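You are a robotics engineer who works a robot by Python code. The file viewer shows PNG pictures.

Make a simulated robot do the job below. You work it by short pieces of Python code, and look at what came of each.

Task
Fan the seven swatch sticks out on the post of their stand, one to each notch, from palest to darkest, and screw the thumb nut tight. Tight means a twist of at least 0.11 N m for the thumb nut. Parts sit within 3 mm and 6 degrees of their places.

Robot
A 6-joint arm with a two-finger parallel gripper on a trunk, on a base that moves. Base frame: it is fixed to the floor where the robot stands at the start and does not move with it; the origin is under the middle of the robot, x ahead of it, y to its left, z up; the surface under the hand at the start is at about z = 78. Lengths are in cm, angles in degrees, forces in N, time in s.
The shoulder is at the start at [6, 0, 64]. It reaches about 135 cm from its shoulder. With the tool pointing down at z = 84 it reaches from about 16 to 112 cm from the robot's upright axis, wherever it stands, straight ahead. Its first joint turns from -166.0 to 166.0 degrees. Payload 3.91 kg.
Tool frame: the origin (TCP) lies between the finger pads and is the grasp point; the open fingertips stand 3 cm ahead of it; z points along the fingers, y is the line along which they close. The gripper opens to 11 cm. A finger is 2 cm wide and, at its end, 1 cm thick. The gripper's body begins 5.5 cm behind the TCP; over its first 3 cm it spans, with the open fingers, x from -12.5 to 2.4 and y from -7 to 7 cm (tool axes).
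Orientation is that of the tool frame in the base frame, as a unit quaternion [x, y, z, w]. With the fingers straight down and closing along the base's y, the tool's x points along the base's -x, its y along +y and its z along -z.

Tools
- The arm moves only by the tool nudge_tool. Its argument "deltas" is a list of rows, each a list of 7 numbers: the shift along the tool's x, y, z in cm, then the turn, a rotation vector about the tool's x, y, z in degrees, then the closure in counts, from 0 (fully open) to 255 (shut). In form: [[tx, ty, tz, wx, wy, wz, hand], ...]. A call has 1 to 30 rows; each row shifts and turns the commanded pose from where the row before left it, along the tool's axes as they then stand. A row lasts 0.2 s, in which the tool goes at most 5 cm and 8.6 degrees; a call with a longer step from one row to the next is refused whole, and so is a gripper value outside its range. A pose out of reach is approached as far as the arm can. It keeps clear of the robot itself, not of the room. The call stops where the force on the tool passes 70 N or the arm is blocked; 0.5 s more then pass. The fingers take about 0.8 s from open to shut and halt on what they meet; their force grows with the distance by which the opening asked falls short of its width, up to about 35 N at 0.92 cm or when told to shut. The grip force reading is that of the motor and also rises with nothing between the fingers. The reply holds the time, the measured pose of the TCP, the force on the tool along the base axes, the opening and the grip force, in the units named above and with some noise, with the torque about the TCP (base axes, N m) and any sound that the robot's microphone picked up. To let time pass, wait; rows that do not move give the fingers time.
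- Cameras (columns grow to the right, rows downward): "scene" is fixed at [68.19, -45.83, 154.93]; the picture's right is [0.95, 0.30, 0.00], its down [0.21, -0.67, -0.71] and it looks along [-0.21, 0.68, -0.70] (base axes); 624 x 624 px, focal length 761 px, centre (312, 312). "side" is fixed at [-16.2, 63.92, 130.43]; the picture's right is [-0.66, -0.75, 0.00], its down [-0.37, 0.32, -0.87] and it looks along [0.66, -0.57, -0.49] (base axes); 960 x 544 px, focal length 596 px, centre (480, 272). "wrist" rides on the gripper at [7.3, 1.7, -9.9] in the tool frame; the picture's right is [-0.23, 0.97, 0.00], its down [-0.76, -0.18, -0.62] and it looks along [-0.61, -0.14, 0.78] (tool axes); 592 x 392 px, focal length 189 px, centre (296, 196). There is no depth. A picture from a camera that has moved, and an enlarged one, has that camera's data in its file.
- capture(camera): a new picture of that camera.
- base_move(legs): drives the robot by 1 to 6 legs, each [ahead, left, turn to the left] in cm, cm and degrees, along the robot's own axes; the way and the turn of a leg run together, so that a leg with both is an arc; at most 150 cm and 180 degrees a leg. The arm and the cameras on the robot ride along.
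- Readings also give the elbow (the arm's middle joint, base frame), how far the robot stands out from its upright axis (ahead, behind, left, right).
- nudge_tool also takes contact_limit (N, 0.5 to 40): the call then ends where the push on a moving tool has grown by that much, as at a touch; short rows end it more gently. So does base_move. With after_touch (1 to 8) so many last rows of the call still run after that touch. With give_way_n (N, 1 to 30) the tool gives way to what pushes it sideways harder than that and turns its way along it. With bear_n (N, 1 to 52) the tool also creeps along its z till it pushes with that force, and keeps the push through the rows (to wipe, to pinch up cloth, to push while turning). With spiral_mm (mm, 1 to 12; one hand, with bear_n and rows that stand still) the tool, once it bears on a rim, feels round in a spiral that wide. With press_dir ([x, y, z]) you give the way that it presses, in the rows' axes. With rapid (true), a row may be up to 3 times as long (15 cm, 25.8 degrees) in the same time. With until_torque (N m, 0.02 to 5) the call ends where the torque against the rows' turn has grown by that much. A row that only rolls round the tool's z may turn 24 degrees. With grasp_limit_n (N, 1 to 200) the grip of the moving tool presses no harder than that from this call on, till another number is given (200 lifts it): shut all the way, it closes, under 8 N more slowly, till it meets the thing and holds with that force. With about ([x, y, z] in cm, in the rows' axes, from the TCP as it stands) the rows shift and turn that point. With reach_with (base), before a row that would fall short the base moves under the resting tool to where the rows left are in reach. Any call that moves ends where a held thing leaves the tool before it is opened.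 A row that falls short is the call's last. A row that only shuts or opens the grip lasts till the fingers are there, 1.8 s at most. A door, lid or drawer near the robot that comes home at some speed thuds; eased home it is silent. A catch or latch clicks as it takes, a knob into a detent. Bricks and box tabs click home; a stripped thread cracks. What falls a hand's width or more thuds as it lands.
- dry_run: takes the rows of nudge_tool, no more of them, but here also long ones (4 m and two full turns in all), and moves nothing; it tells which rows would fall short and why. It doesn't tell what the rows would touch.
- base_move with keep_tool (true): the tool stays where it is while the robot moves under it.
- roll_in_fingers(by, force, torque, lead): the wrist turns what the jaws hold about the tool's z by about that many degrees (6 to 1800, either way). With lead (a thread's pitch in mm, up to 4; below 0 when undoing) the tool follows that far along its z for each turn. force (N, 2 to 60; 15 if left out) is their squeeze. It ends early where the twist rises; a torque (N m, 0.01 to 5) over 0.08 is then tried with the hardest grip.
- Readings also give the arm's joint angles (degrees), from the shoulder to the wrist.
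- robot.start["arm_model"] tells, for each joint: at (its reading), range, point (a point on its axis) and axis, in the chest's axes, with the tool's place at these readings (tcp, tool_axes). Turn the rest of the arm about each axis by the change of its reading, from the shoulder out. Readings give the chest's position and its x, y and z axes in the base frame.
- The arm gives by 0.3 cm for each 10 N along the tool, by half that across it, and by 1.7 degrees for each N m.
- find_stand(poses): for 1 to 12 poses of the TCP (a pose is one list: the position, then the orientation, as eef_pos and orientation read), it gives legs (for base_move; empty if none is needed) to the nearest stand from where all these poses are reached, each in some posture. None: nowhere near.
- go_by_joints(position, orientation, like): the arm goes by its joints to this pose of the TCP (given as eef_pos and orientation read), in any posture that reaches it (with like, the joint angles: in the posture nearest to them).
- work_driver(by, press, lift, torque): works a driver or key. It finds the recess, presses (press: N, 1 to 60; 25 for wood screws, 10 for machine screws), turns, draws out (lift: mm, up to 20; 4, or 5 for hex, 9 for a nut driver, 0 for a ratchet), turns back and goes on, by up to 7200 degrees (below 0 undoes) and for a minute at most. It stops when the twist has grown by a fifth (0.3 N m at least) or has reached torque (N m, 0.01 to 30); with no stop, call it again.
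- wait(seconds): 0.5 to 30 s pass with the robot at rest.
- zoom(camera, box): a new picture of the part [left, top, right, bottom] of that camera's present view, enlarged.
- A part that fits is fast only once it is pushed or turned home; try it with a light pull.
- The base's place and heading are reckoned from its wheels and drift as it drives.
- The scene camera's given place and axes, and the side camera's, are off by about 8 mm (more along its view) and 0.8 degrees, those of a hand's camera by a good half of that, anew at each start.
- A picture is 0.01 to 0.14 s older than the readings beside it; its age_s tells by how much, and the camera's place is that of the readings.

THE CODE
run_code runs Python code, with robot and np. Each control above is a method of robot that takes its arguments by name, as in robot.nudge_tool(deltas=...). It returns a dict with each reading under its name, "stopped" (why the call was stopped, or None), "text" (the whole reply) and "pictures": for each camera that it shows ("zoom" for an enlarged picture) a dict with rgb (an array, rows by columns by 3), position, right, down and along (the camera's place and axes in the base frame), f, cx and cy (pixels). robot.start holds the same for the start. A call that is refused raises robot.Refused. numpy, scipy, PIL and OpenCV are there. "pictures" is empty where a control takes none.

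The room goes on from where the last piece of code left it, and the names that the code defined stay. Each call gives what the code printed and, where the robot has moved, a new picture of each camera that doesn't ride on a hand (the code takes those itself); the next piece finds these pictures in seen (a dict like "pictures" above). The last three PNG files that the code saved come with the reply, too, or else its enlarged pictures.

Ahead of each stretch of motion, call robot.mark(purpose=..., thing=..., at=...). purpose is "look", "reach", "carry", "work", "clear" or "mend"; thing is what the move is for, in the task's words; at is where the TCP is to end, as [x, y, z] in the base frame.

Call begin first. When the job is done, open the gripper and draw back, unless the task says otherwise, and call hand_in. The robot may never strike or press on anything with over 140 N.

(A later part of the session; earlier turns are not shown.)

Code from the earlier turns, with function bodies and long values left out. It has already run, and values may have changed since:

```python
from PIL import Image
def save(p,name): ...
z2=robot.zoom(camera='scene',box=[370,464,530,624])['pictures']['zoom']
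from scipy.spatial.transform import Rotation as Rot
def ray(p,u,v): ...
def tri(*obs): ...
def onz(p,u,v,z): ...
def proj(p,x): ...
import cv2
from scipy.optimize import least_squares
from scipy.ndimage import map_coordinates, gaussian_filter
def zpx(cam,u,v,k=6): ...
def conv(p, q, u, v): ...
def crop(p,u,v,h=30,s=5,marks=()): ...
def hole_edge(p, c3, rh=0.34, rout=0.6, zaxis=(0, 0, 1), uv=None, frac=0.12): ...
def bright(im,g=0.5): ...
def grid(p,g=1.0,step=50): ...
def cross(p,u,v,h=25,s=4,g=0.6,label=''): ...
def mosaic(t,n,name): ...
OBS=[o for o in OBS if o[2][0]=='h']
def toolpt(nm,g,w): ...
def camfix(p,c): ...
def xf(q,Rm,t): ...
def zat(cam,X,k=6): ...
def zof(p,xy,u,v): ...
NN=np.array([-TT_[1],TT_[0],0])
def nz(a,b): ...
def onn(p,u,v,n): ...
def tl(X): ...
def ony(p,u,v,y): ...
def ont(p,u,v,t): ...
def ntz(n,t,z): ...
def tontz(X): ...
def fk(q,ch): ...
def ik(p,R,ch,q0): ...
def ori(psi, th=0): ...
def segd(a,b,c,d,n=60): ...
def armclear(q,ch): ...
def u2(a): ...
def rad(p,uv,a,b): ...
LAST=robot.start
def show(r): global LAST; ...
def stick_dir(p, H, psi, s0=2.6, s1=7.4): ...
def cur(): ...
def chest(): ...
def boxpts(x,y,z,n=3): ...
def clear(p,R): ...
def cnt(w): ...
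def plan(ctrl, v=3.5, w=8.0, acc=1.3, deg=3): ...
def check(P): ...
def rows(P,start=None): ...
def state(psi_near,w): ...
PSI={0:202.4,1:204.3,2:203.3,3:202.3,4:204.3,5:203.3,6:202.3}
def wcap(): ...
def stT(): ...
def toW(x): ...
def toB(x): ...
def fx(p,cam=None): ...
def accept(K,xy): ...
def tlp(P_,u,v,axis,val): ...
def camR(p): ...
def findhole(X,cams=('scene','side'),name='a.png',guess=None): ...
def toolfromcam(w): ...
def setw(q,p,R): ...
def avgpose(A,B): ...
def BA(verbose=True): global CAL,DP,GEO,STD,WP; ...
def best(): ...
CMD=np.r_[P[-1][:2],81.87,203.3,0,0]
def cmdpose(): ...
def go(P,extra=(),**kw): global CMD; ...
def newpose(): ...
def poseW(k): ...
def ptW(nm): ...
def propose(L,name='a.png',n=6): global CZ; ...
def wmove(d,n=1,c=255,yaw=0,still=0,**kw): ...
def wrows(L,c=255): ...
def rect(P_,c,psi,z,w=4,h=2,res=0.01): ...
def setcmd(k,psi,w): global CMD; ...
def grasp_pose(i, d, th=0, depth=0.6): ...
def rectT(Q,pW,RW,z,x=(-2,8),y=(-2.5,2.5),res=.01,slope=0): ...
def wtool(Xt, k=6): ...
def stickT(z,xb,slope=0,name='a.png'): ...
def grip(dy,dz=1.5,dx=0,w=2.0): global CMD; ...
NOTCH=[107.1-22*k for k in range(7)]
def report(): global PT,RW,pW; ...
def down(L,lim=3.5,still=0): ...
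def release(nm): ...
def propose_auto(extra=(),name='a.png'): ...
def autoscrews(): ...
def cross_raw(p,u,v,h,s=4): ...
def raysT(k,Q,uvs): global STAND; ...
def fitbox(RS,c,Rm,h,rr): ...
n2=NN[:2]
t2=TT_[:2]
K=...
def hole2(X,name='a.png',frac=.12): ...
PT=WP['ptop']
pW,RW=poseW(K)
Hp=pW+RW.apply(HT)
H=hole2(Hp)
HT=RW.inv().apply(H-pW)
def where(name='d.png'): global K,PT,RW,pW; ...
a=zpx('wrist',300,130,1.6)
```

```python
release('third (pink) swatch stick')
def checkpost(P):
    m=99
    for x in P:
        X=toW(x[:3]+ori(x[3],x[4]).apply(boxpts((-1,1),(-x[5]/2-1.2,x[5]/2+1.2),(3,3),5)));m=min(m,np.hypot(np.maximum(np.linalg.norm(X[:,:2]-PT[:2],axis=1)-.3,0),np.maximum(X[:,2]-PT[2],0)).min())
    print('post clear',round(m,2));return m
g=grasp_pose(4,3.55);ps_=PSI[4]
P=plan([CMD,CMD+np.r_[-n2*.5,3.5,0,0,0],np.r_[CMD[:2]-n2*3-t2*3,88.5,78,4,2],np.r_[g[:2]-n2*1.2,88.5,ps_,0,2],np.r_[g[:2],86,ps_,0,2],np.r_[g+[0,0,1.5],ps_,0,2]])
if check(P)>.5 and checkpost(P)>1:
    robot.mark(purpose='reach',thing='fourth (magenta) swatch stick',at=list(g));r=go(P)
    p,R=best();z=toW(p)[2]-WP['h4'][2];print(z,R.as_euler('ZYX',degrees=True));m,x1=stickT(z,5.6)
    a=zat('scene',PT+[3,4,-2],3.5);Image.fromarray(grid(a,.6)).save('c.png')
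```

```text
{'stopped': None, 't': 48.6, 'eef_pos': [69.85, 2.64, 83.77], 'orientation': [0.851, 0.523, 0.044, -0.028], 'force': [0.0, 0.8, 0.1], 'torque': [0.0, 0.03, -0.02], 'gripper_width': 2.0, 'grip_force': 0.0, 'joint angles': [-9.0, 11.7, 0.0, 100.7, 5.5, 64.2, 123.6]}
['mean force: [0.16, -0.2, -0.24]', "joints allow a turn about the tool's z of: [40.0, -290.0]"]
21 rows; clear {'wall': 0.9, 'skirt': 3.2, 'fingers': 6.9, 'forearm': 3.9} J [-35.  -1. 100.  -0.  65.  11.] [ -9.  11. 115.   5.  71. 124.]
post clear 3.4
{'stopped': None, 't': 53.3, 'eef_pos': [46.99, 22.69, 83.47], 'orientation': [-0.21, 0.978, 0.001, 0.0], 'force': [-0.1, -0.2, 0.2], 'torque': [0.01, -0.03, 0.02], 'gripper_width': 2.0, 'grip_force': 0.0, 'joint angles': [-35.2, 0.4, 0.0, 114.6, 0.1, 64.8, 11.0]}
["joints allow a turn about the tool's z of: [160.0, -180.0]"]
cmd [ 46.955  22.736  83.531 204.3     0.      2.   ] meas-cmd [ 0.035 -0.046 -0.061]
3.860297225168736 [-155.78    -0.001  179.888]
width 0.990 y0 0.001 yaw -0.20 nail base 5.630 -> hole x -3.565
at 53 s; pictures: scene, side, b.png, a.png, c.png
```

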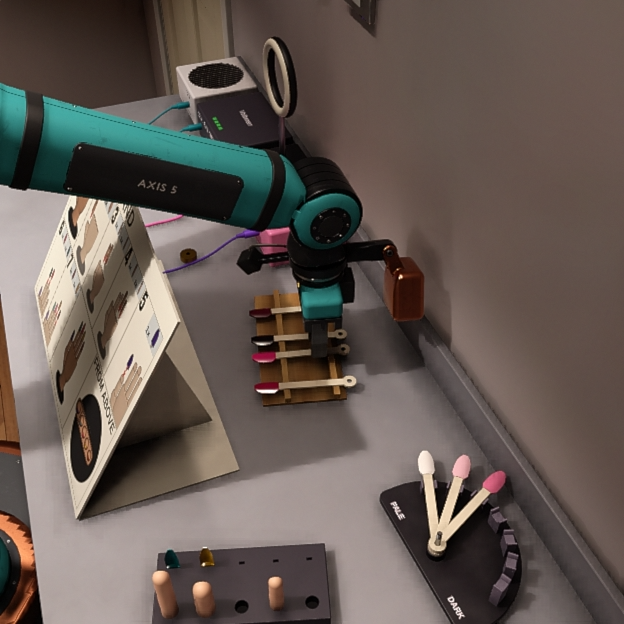

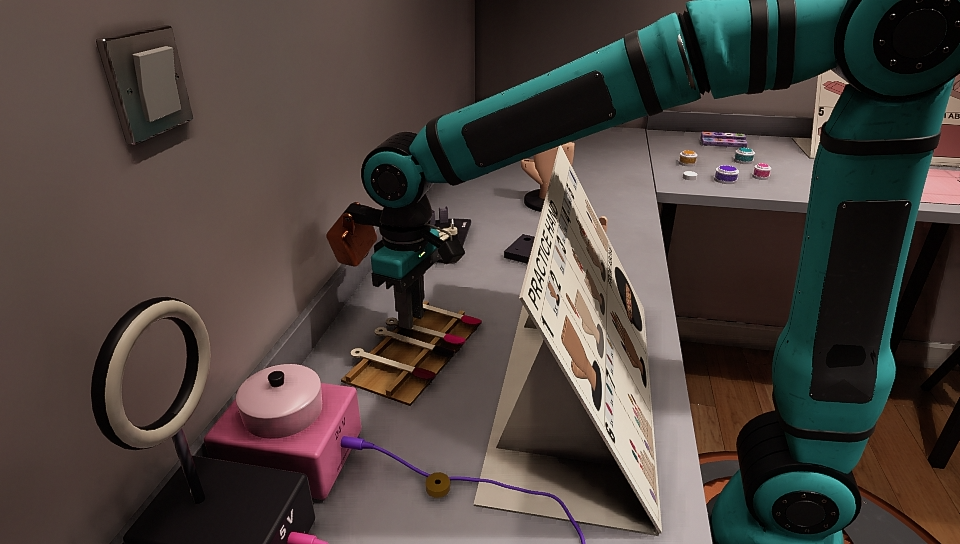

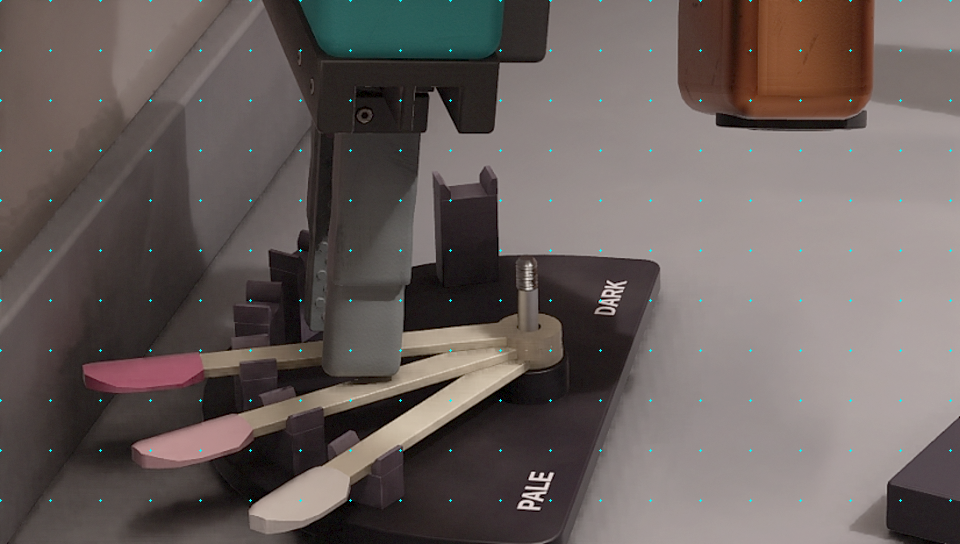

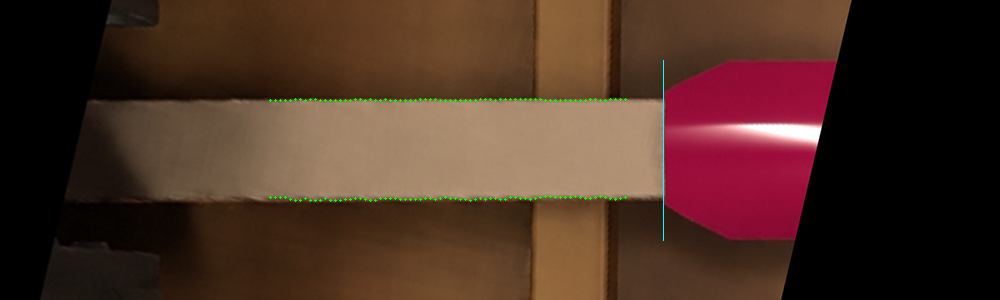

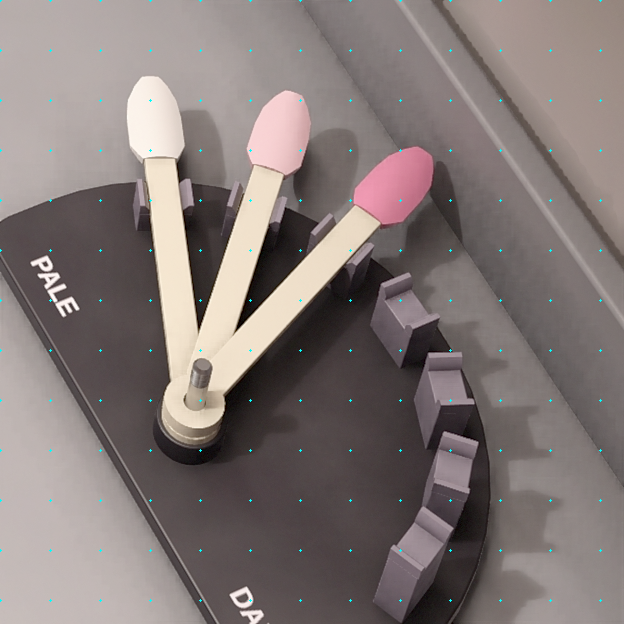

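```python
grip(0,1.45,dx=-.03)
z=toW(best()[0])[2]-WP['h4'][2];print(z);m,x1=stickT(z,5.6,name='b.png')
HT=np.array([x1-9.195,0.0,z]);a_=NOTCH[3];be=4
tg=toB(PT+[0,0,0.65])-ori(a_,be).apply(HT)
P=plan([CMD,CMD+np.r_[-n2*.3,3.5,0,0,0],np.r_[CMD[:2]-n2*1+t2*6,88.5,185,1,0],np.r_[tg[:2]-n2*2-t2*1.5,88.5,a_+8,be,0],np.r_[tg,a_,be,0]])
if .75<LAST['gripper_width']<1.05 and check(P)>.6:
    robot.mark(purpose='carry',thing='fourth (magenta) swatch stick',at=[tg[0],tg[1],84.0])
    r=go(P,extra=[[0,0,0,0,0,0,255]])
    p,R=best();H=hole2(toW(p+R.apply(HT)));m,x1=stickT(z,x1,name='b.png')
```

```text
{'stopped': None, 't': 54.7, 'eef_pos': [47.03, 22.66, 82.07], 'orientation': [-0.21, 0.978, 0.001, 0.0], 'force': [0.6, -0.2, 0.2], 'torque': [0.02, -0.05, 0.01], 'gripper_width': 0.89, 'grip_force': 34.7, 'joint angles': [-35.2, 1.1, 0.0, 115.5, 0.1, 63.3, 11.0]}
['mean force: [-0.14, 0.21, 0.24]', "joints allow a turn about the tool's z of: [160.0, -180.0]"]
meas-cmd [ 0.077 -0.005  0.019]
2.4691913257597946
width 0.990 y0 0.005 yaw -0.16 nail base 5.720 -> hole x -3.475
24 rows; clear {'wall': 1.0, 'skirt': 2.7, 'fingers': 6.6, 'forearm': 3.5} J [-35.  -0.  99.  -0.  64.  11.] [ -8.  11. 115.   3.  71. 146.]
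{'stopped': None, 't': 60.0, 'eef_pos': [70.23, 0.64, 86.22], 'orientation': [0.936, 0.35, 0.033, -0.011], 'force': [0.2, 0.2, -0.6], 'torque': [-0.03, -0.02, 0.02], 'gripper_width': 0.89, 'grip_force': 34.9, 'joint angles': [-8.1, 11.0, 0.0, 98.8, 2.3, 66.5, 146.2]}
["joints allow a turn about the tool's z of: [20.0, -310.0]"]
cmd [70.212  0.571 86.303 41.1    4.     0.   ] meas-cmd [ 0.018  0.069 -0.083]
hole-post [ 0.021 -0.016  0.585] [0.004 0.004]
width 1.030 y0 0.015 yaw -0.20 nail base 5.720 -> hole x -3.475
at 60 s; pictures: scene, side, a.png, b.png
```

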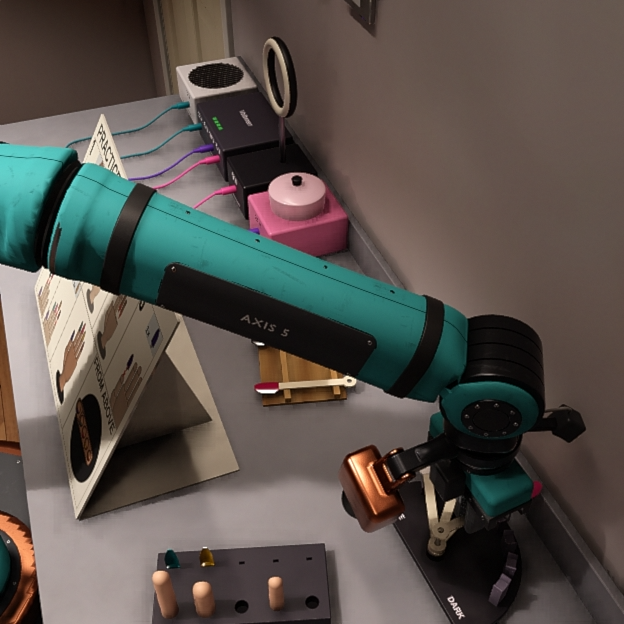

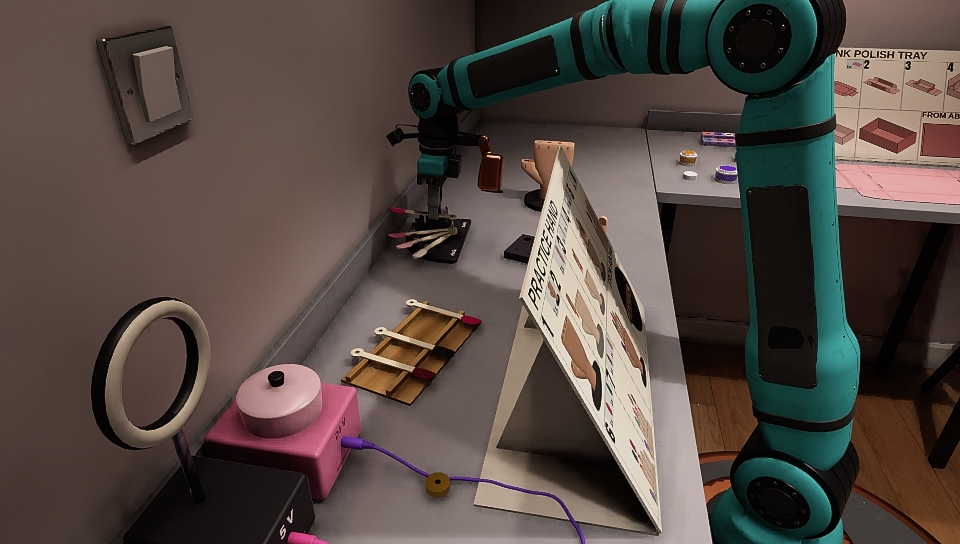

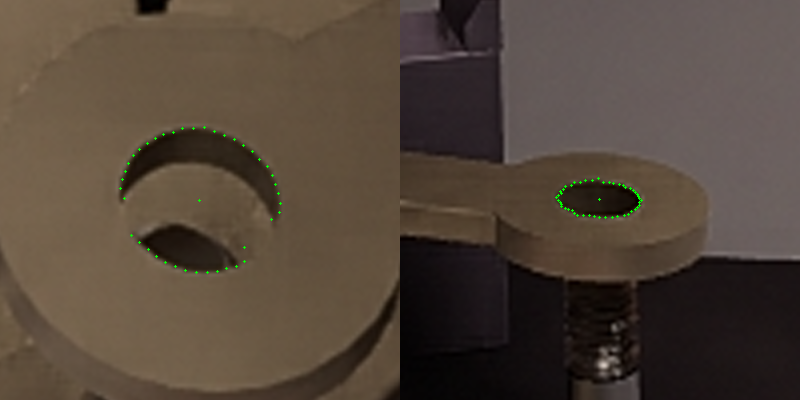

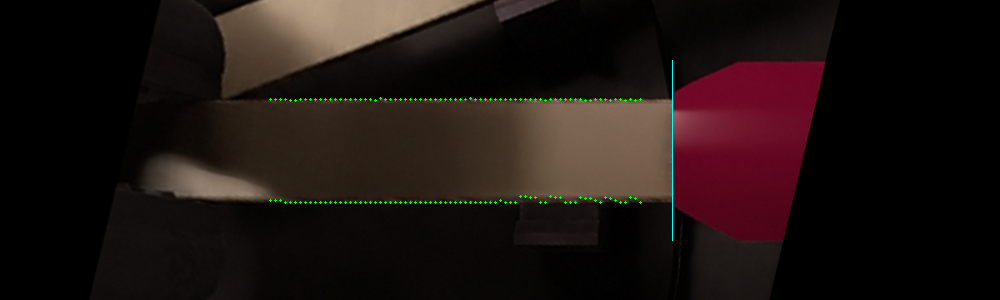

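```python
r=down([[-.045,.015,-.2],[0,0,-.3],[0,0,-.35],[0,0,-.3],[0,0,-.3],[0,0,-.4],[0,0,-.32]],lim=5)
def ringview(z,name='b.png'):
    Image.fromarray(np.hstack([(lambda q:cross(q,*proj(fx(q),PT+[0,0,z]),h=75,s=4))(zat(cam,PT)) for cam in('scene','side')])).save(name)
ringview(-1.2)
wcap();a=zpx('wrist',300,130,1.6);Image.fromarray(grid(a,.6)).save('c.png')
```

```text
{'stopped': "stopped in row 4: the force on the tool changed by as much as was asked; the commanded pose now lies on the row's line, as far along as the tool got", 't': 61.4, 'eef_pos': [70.29, 0.71, 85.91], 'orientation': [0.937, 0.349, 0.036, -0.012], 'force': [-1.5, -1.2, -1.1], 'torque': [-0.06, -0.01, 0.03], 'gripper_width': 0.89, 'grip_force': 35.7, 'joint angles': [-8.1, 11.0, 0.0, 99.3, 2.4, 65.8, 146.3]}
["joints allow a turn about the tool's z of: [20.0, -310.0]", "stopped in row 4: the force on the tool changed by as much as was asked; the commanded pose now lies on the row's line, as far along as the tool got"]
at 61 s; pictures: scene, side, a.png, b.png, c.png
```

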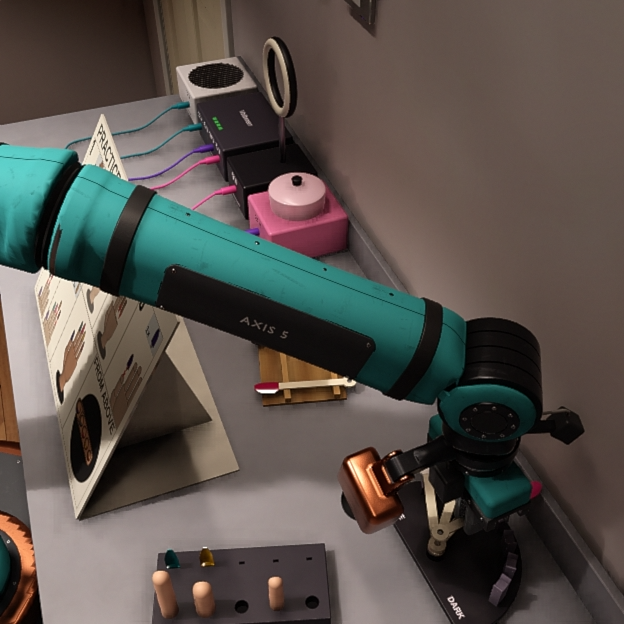

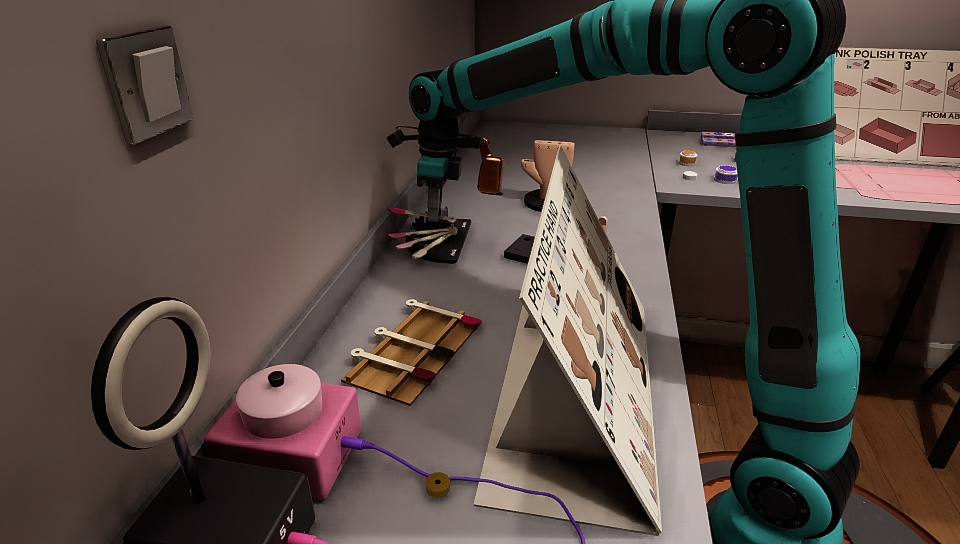

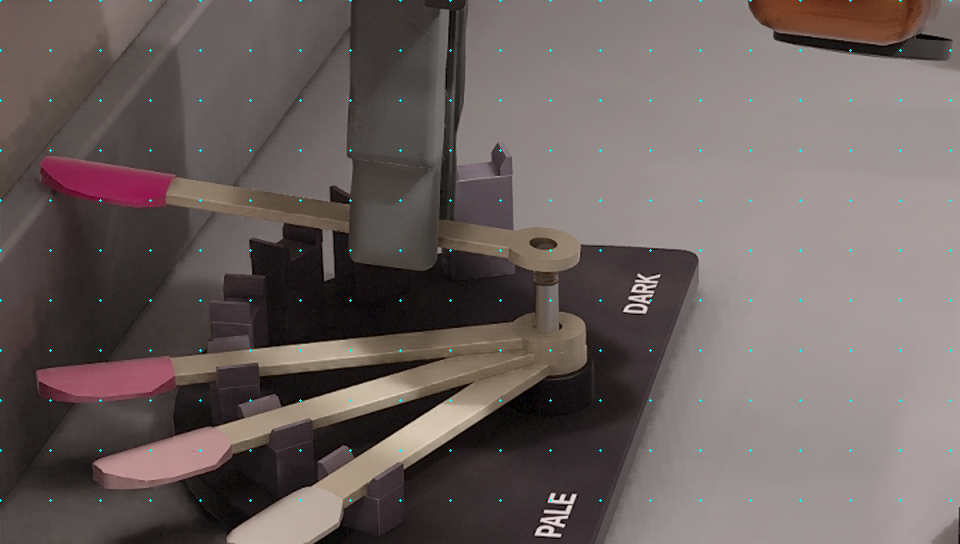

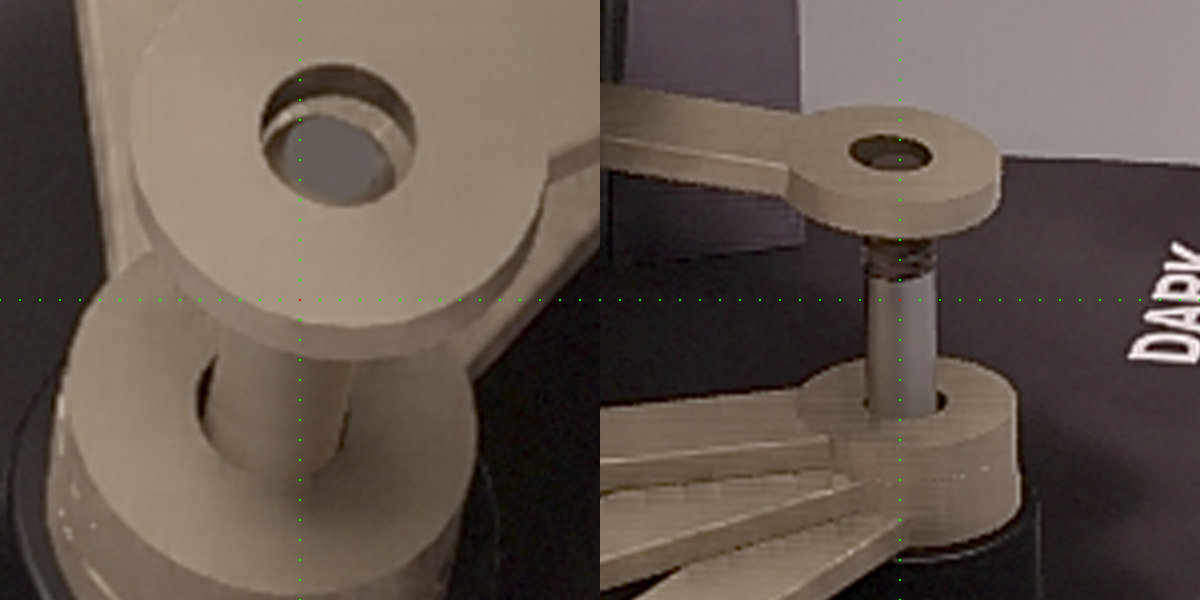

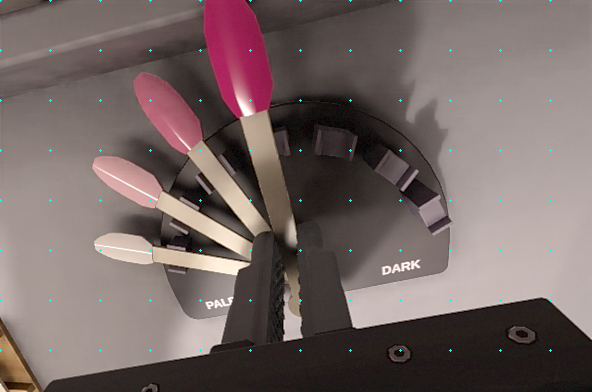

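```python
p,R=best();pW=toW(p);RW=Rot.from_matrix(stT()[0])*R
tip=pW+RW.apply(HT+[12.65,0,.3]);print(tontz(tip),clear(pW,RW)['wall'])
a=zat('side',tip,8);b=zat('scene',tip,6);c=zpx('wrist',230,60,2.5)
Image.fromarray(grid(a,.5)).save('a.png');Image.fromarray(grid(b,.5)).save('b.png');Image.fromarray(grid(c,.5)).save('c.png')
m,x1=stickT(HT[2],5.72,name='d.png')
Image.fromarray(grid(a,.5)).save('a.png');Image.fromarray(grid(b,.5)).save('b.png');Image.fromarray(grid(c,.5)).save('c.png')
```

```text
[64.943 42.444 83.849] 1.0682023410932118
width 1.040 y0 0.026 yaw -0.67 nail base 5.680 -> hole x -3.515
at 61 s; pictures: a.png, b.png, c.png
```

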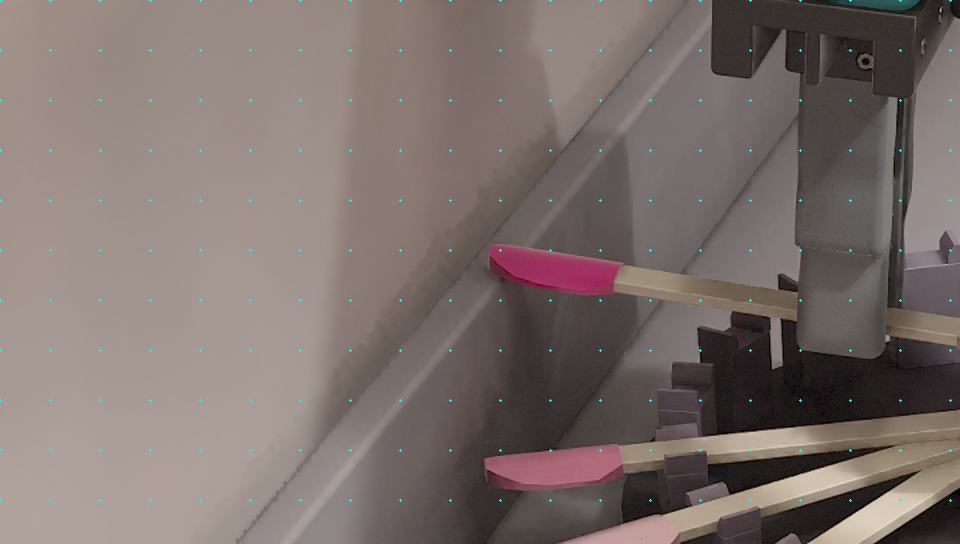

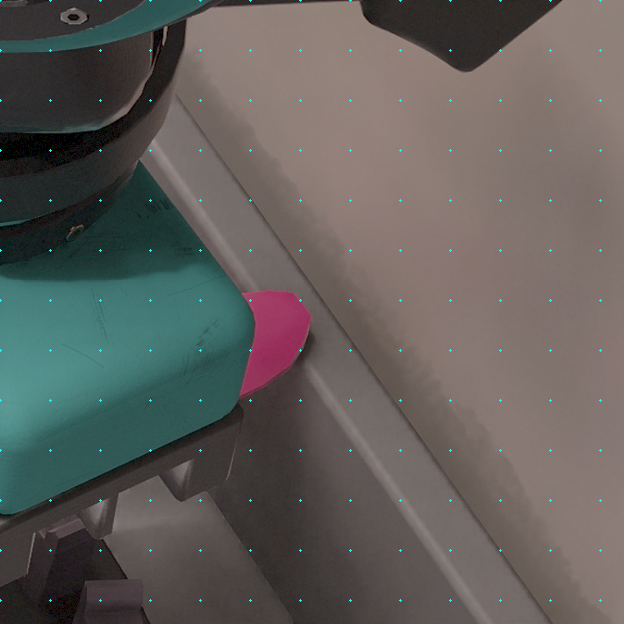

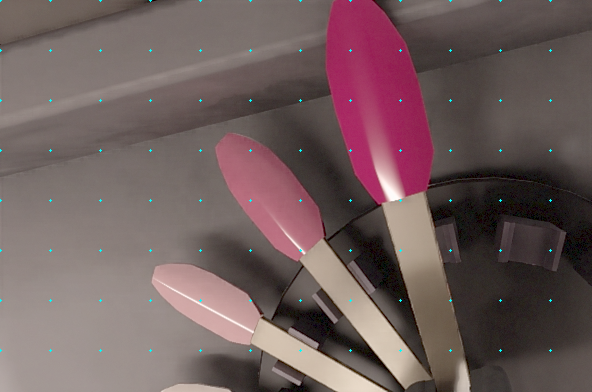

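```python
H=hole2(PT+[0,0,.2]);print(H-PT,RW.inv().apply(H-pW))
CMD[2]=p[2];print(CMD,p)
HT=np.array([-3.49,0,2.5])
h0_=CMD[:3]+ori(CMD[3],CMD[4]).apply(HT)
def at_hole(h,psi,be): return np.r_[h-ori(psi,be).apply(HT),psi,be,0]
P=np.array([at_hole(h0_+[0,0,-dz],CMD[3],b_) for dz,b_ in((.1,5.2),(.3,6.5),(.5,7.6),(.62,8.0))]);print(P)
robot.mark(purpose='mend',thing='fourth (magenta) swatch stick on the post',at=list(P[-1,:3]))
r=go(P,extra=[[0,0,0,0,0,0,255]]*2,contact_limit=6)
ringview(-1.2);a=zat('side',PT+NN*5,7);Image.fromarray(grid(a,.5)).save('c.png')
```

```text
hole-post [0.011 0.052 0.115] [0.001 0.001]
[0.011 0.052 0.115] [-3.536  0.07   2.6  ]
[70.167  0.586 85.92  41.1    4.     0.   ] [70.21   0.693 85.92 ]
[[70.124  0.548 85.889 41.1    5.2    0.   ]
 [70.075  0.506 85.762 41.1    6.5    0.   ]
 [70.033  0.469 85.623 41.1    7.6    0.   ]
 [70.018  0.455 85.524 41.1    8.     0.   ]]
{'stopped': None, 't': 62.8, 'eef_pos': [70.02, 0.41, 85.44], 'orientation': [0.934, 0.351, 0.066, -0.023], 'force': [0.7, 0.4, -0.1], 'torque': [-0.01, 0.02, 0.02], 'gripper_width': 0.89, 'grip_force': 35.1, 'joint angles': [-7.4, 9.9, 0.0, 101.3, 4.9, 61.9, 144.3]}
['mean force: [1.38, 0.27, 0.26]', "joints allow a turn about the tool's z of: [20.0, -310.0]"]
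cmd [70.018  0.455 85.524 41.1    8.     0.   ] meas-cmd [ 0.002 -0.045 -0.084]
at 63 s; pictures: scene, side, a.png, b.png, c.png
```

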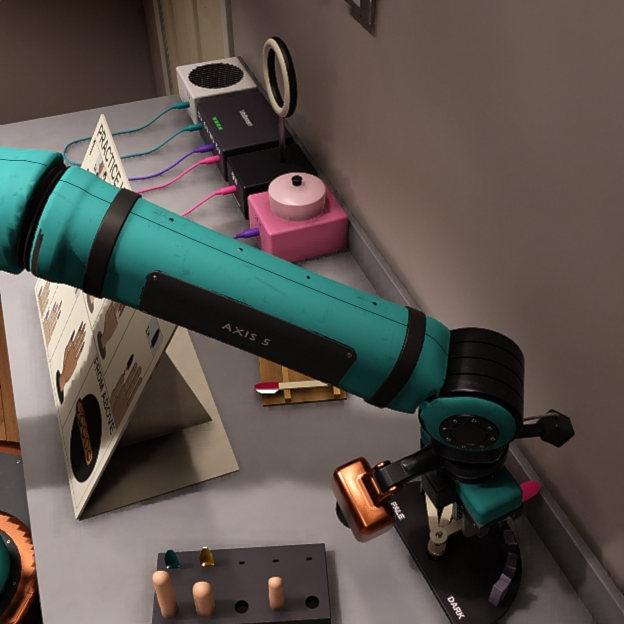

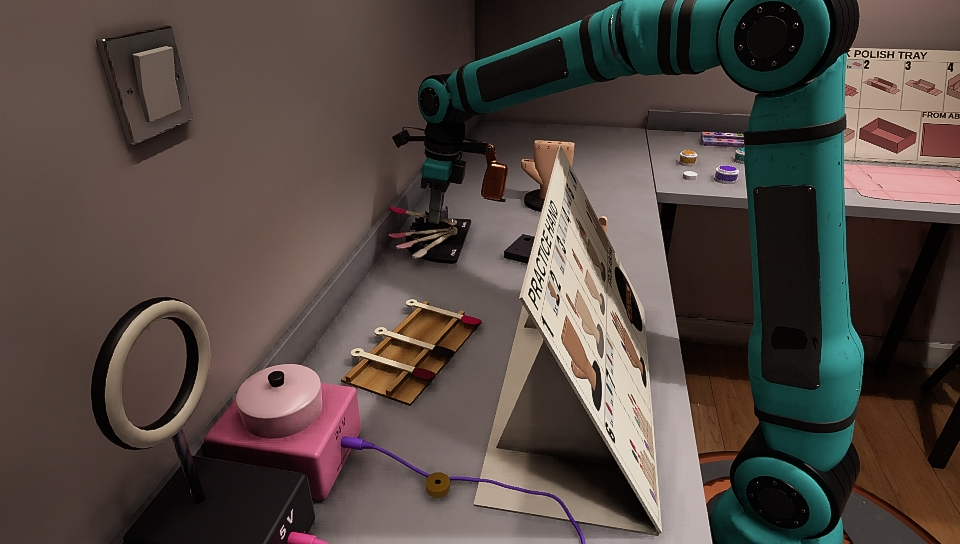

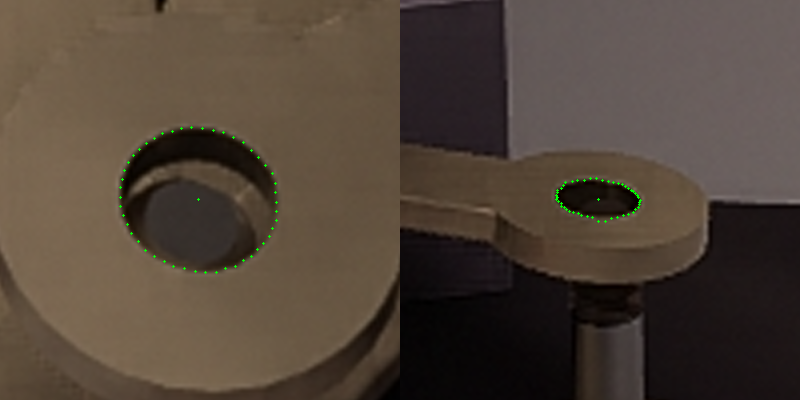

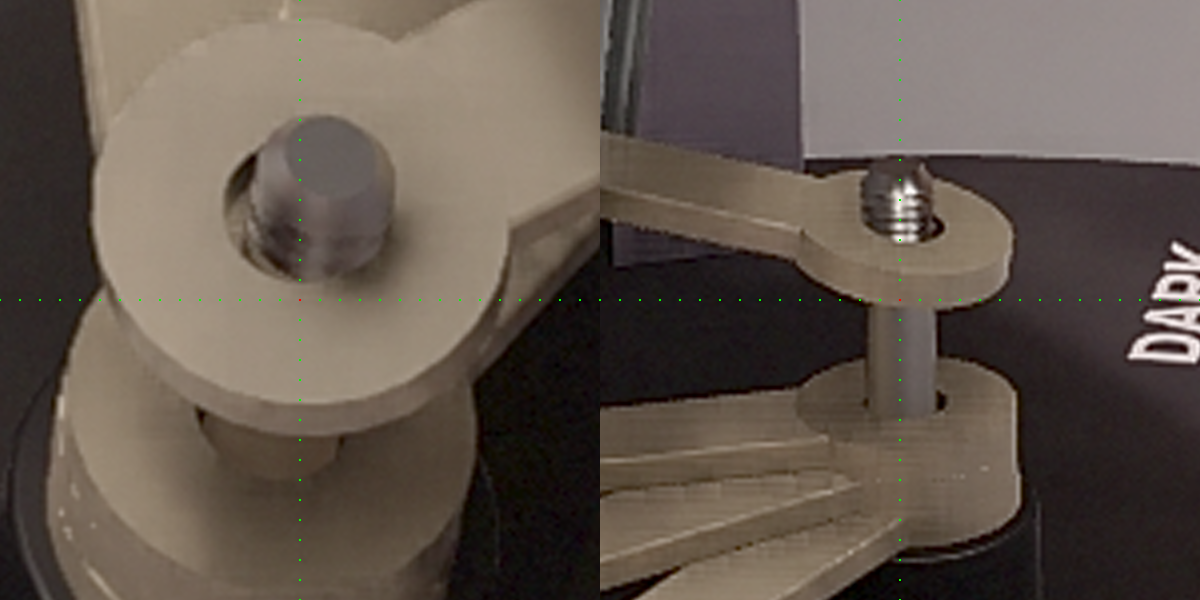

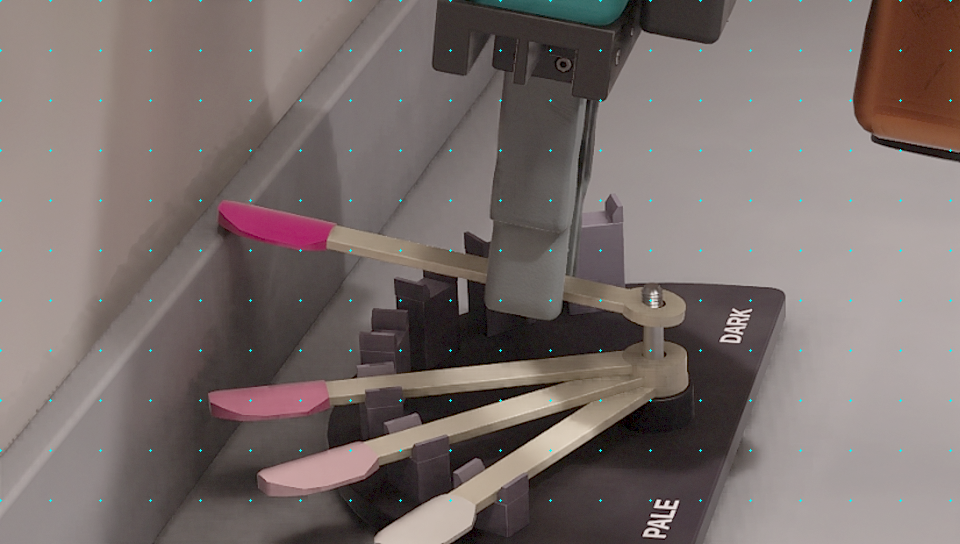

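```python
P=np.array([CMD+np.r_[-u2(41.1)*s,0,0,0] for s in(.1,.25,.4,.6,.85,1.1,1.35,1.6,1.8,1.9)])
robot.mark(purpose='work',thing='stand (slide it off the wall so the middle stick fits)',at=list(P[-1,:3]))
r=go(P,extra=[[0,0,0,0,0,0,255]]*2,contact_limit=15)
a=zat('scene',PT+[0,1,-2],4);Image.fromarray(grid(a,.6)).save('b.png');a=zat('side',PT+NN*3,6);Image.fromarray(grid(a,.5)).save('c.png')
```

```text
{'stopped': None, 't': 65.3, 'eef_pos': [68.65, -0.69, 85.45], 'orientation': [0.934, 0.351, 0.068, -0.025], 'force': [6.1, 4.8, 1.1], 'torque': [0.12, -0.16, -0.02], 'gripper_width': 0.89, 'grip_force': 35.1, 'joint angles': [-6.5, 8.6, 0.0, 103.1, 5.4, 61.3, 143.0]}
['mean force: [6.59, 5.12, 1.75]', "joints allow a turn about the tool's z of: [30.0, -310.0]"]
cmd [68.586 -0.794 85.524 41.1    8.     0.   ] meas-cmd [ 0.064  0.104 -0.074]
at 65 s; pictures: scene, side, b.png, c.png
```

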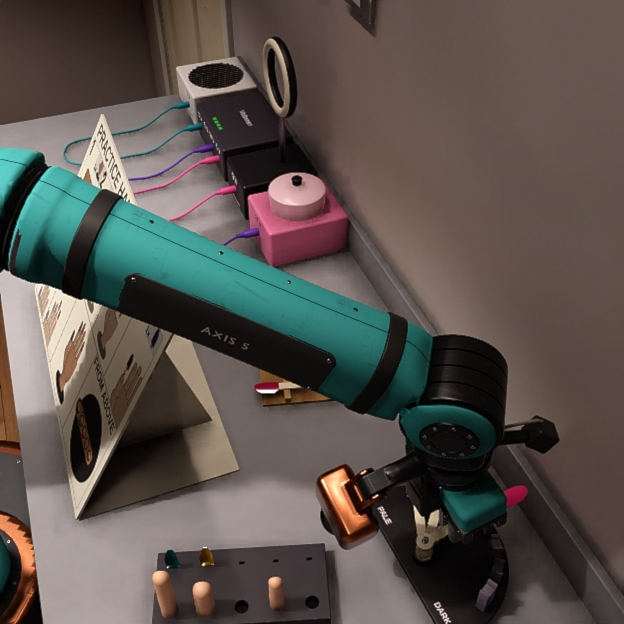

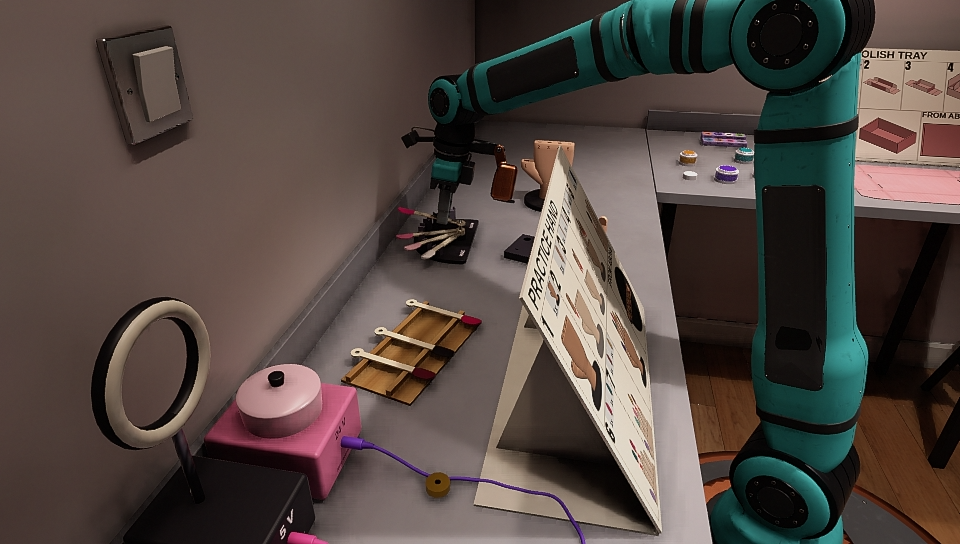

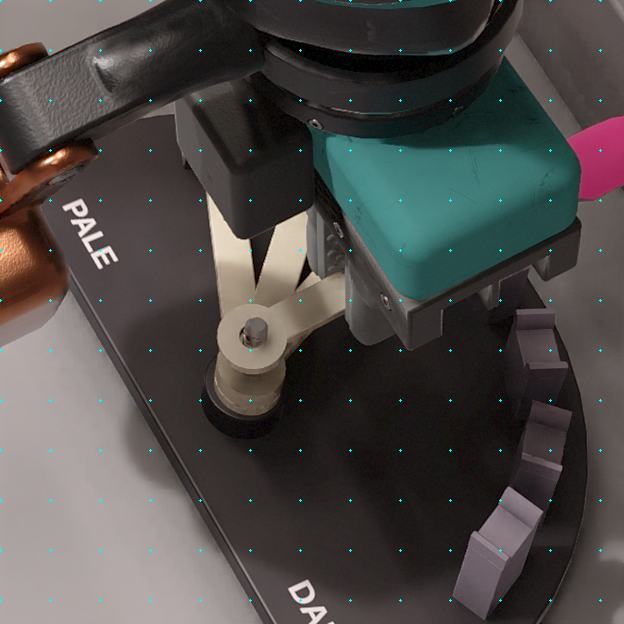

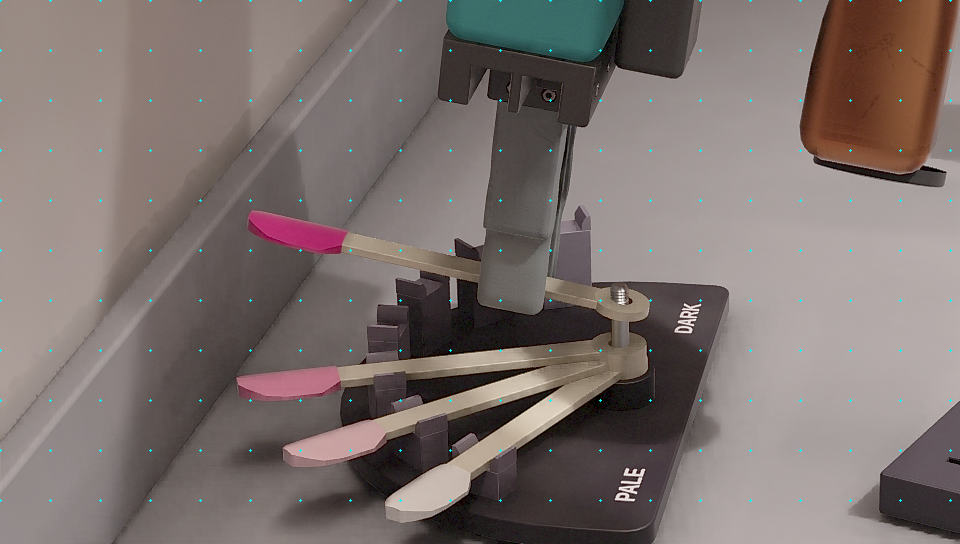

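```python
PT0=WP['ptop'].copy();PALE0=WP['pale'].copy()
def findpost(guess,name='a.png'):
    # the flat top of the post in the scene camera, matched with its first picture
    o=[o for o in OBS if o[0]=='scene' and o[2]=='ptop'][0];q=zat('scene',guess);Q=fx(q);c=proj(Q,guess)
    g=gaussian_filter(np.asarray(q['rgb']).astype(float),(.6,.6,0));best_=None
    A=np.radians(np.arange(0,360,10));U=np.stack([np.cos(A),np.sin(A),0*A],1)
    for dx in np.arange(-.3,.3,.01):
        for dy in np.arange(-.3,.3,.01):
            X=guess+[dx,dy,0];a,b=proj(Q,X+U*.17),proj(Q,X+U*.23)
            s=np.sqrt(np.linalg.norm([map_coordinates(g[...,k],[a[:,1]-.5,a[:,0]-.5],order=1)-map_coordinates(g[...,k],[b[:,1]-.5,b[:,0]-.5],order=1) for k in range(3)],axis=0)).mean()
            if best_ is None or s>best_[0]: best_=(s,X)
    X=best_[1];t=[]
    for cam in('scene','side'):
        q=zat(cam,X);Q=fx(q);c=proj(Q,X);im=cross(q,*c,h=60,s=5)
        for u in U[::2]:
            for rr,dz in((.2,0),(.29,-1.3)):
                uv=(proj(Q,X+u*rr+[0,0,dz])-c)*5+300;cv2.circle(im,(int(uv[0]),int(uv[1])),1,(255,0,255),-1)
        t.append(im)
    Image.fromarray(np.hstack(t)).save(name);return X
PT=findpost(PT0-u2(41.1)*1.7);print(PT,PT-PT0,PT@NN)
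def palefind():
    g_=PALE0+PT-PT0;A=rect(fx(z2),PALE0,-49,PALE0[2]).mean(2).astype(np.float32);B=rect(fx(zat('scene',g_)),g_,-49,g_[2]).mean(2).astype(np.float32)
    m=cv2.matchTemplate(B,A[50:150,70:330],cv2.TM_CCOEFF_NORMED);o=np.array(cv2.minMaxLoc(m)[3])-[70,50];X=g_+.01*o[0]*u2(-49)-.01*o[1]*u2(41)
    a=X-PT;b=PALE0-PT0;d=np.degrees(np.arctan2(a[1],a[0])-np.arctan2(b[1],b[0]));print(m.max(),np.hypot(*a[:2]),np.hypot(*b[:2]),'turn',d);return d
dturn=palefind()
p,R=best();print(R.as_euler('ZYX',degrees=True),toW(p+R.apply(HT))-PT)
m,x1=stickT(2.45,5.7,name='b.png')
```

```text
[66.267 -3.213 82.948] [-1.471 -1.418  0.   ] 50.20131132177922
0.9733656 6.440557887072178 6.352930338086114 turn -3.6940338770031125
[ 41.141  -8.323 179.997] [ 0.124  0.336 -0.49 ]
width 1.030 y0 -0.024 yaw 0.00 nail base 5.690 -> hole x -3.505
at 65 s; pictures: a.png, b.png
```

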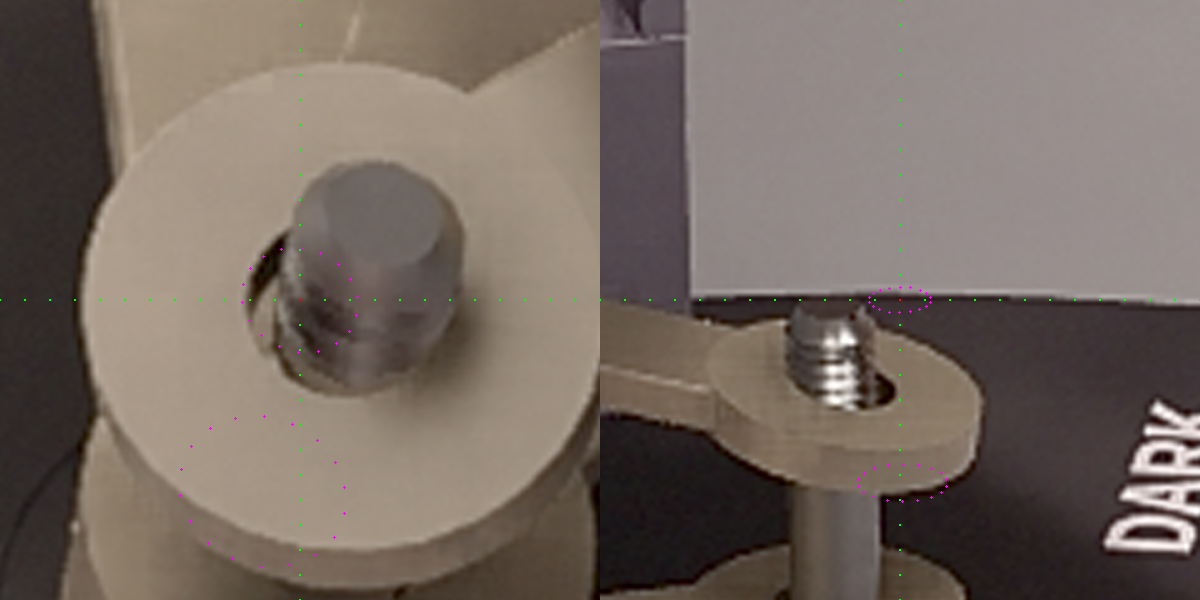

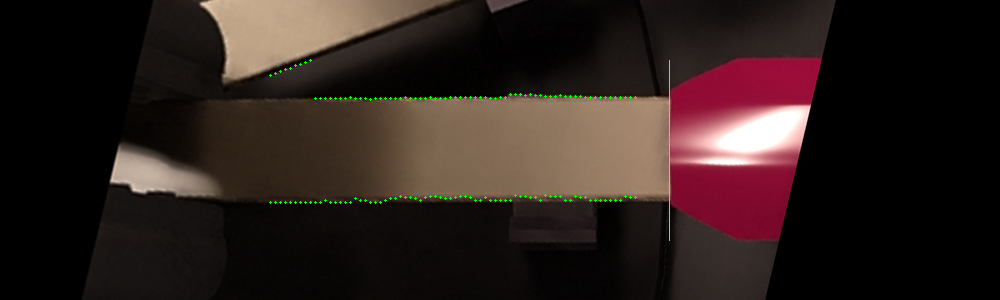

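```python
Qs,Qd=fx(zat('scene',PT)),fx(zat('side',PT));cs,cd=proj(Qs,PT),proj(Qd,PT)
def pick2(a,b,s=5): return tri((Qs,*(cs+(np.array(a)-300)/s)),(Qd,*(cd+(np.array(b)-[900,300])/s)))
X,e=pick2((382,212),(827,306));H,e2=pick2((342,306),(846,385));print(X,e,H,e2)
PT=onz(Qs,*(cs+np.array([82,-88])/5),PT0[2]);print(PT,PT-PT0,PT@NN,'ring',H-PT,(H-PT)@u2(41.1))
dturn=palefind()
pW=toW(p);RW=Rot.from_matrix(stT()[0])*R;print(RW.inv().apply(H-pW), toB(H)-(CMD[:3]+ori(CMD[3],CMD[4]).apply(HT)))
```

```text
[66.482 -2.79  82.956] [0.009 0.009] [66.406 -2.866 82.404] [0.002 0.002]
[66.476 -2.792 82.948] [-1.262 -0.996  0.   ] 50.62559380726969 ring [-0.069 -0.073 -0.544] -0.10057309597686988
0.97285163 6.34195409082965 6.352930338086114 turn 0.3913349076856345
[-3.479  0.002  2.556] [ 0.156  0.172 -0.159]
at 65 s; pictures: 379_zoom.png, 380_zoom.png, 381_zoom.png
```

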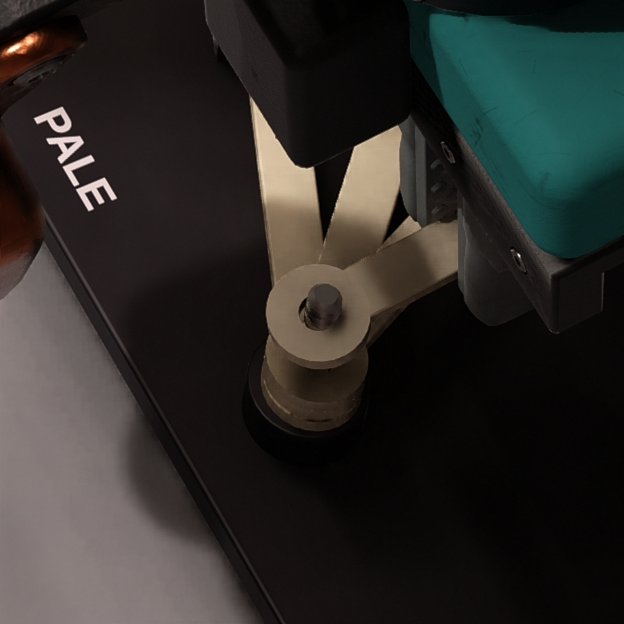

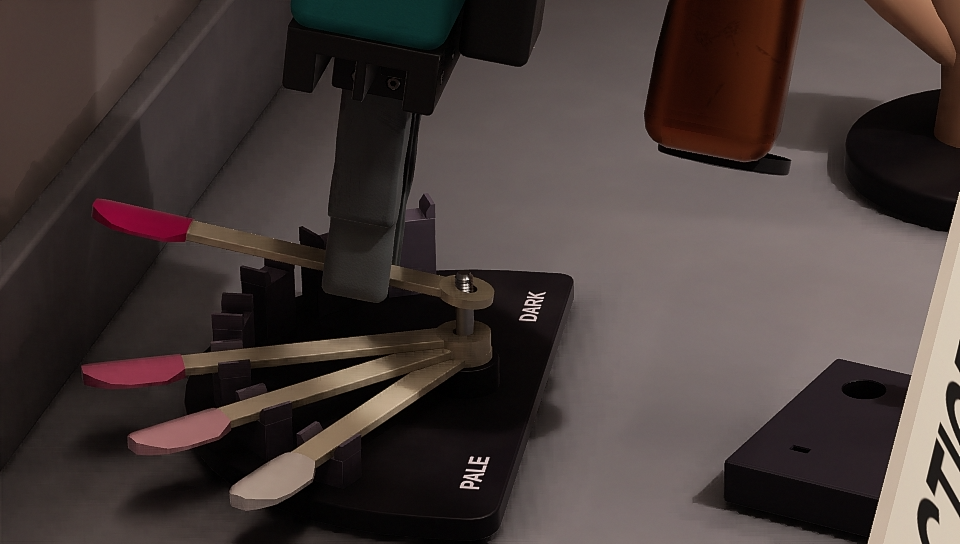

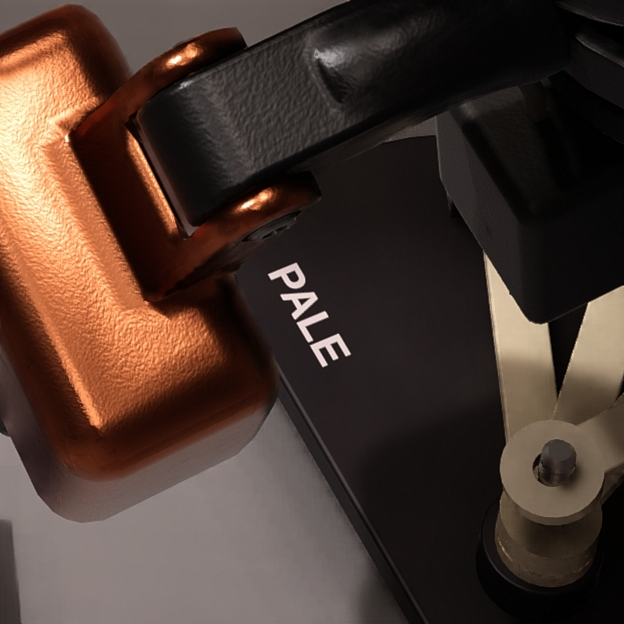

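```python
NOTCH=[107.4-22*k for k in range(7)];HT=np.array([-3.49,0,2.56])
hA=CMD[:3]+ori(CMD[3],CMD[4]).apply(HT);hB=toB(PT+[-.02,0,-.38])
P=np.array([at_hole(hA+(hB-hA)*s,NOTCH[3],b_) for s,b_ in((.6,7.3),(1,5.5),(1,3.3),(1,1.5),(1,.7))])
robot.mark(purpose='carry',thing='fourth (magenta) swatch stick',at=list(P[-1,:3]-[0,0,1.2]))
check(P);r=go(P,extra=[[0,0,0,0,0,0,255]]*2)
def ringcheck(z,R=None,name='b.png'):
    global Qs,Qd,cs,cd
    X=PT+[0,0,z];t=[];R=R or cur()[1];QQ=[]
    for cam in('scene','side'):
        q=zat(cam,X);Q=fx(q);c=proj(Q,X);im=cross(q,*c,h=60,s=5);QQ.append((Q,c))
        for a in np.radians(np.arange(0,360,12)):
            u=np.array([np.cos(a),np.sin(a),0])
            for Y in(X+R.apply(u*.9),X+R.apply(u*.34),PT+u*.2):
                uv=(proj(Q,Y)-c)*5+300;cv2.circle(im,(int(uv[0]),int(uv[1])),1,(255,0,255),-1)
        t.append(im)
    (Qs,cs),(Qd,cd)=QQ;Image.fromarray(np.hstack(t)).save(name)
ringcheck(-.38)
```

```text
5 rows; clear {'wall': 1.8, 'fingers': 5.4} J [ -8.   9. 100.   0.  62. 143.] [ -7.  11. 103.   5.  68. 147.]
{'stopped': None, 't': 66.9, 'eef_pos': [69.06, -0.21, 85.05], 'orientation': [0.936, 0.352, 0.005, -0.004], 'force': [0.3, -1.6, -0.1], 'torque': [-0.03, -0.03, 0.03], 'gripper_width': 0.89, 'grip_force': 35.0, 'joint angles': [-8.0, 11.0, 0.0, 100.1, 0.6, 68.1, 146.5]}
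['mean force: [0.0, -0.04, -0.16]', "joints allow a turn about the tool's z of: [20.0, -310.0]"]
cmd [69.043 -0.305 85.17  41.4    0.7    0.   ] meas-cmd [ 0.017  0.095 -0.12 ]
at 67 s; pictures: scene, side, b.png
```

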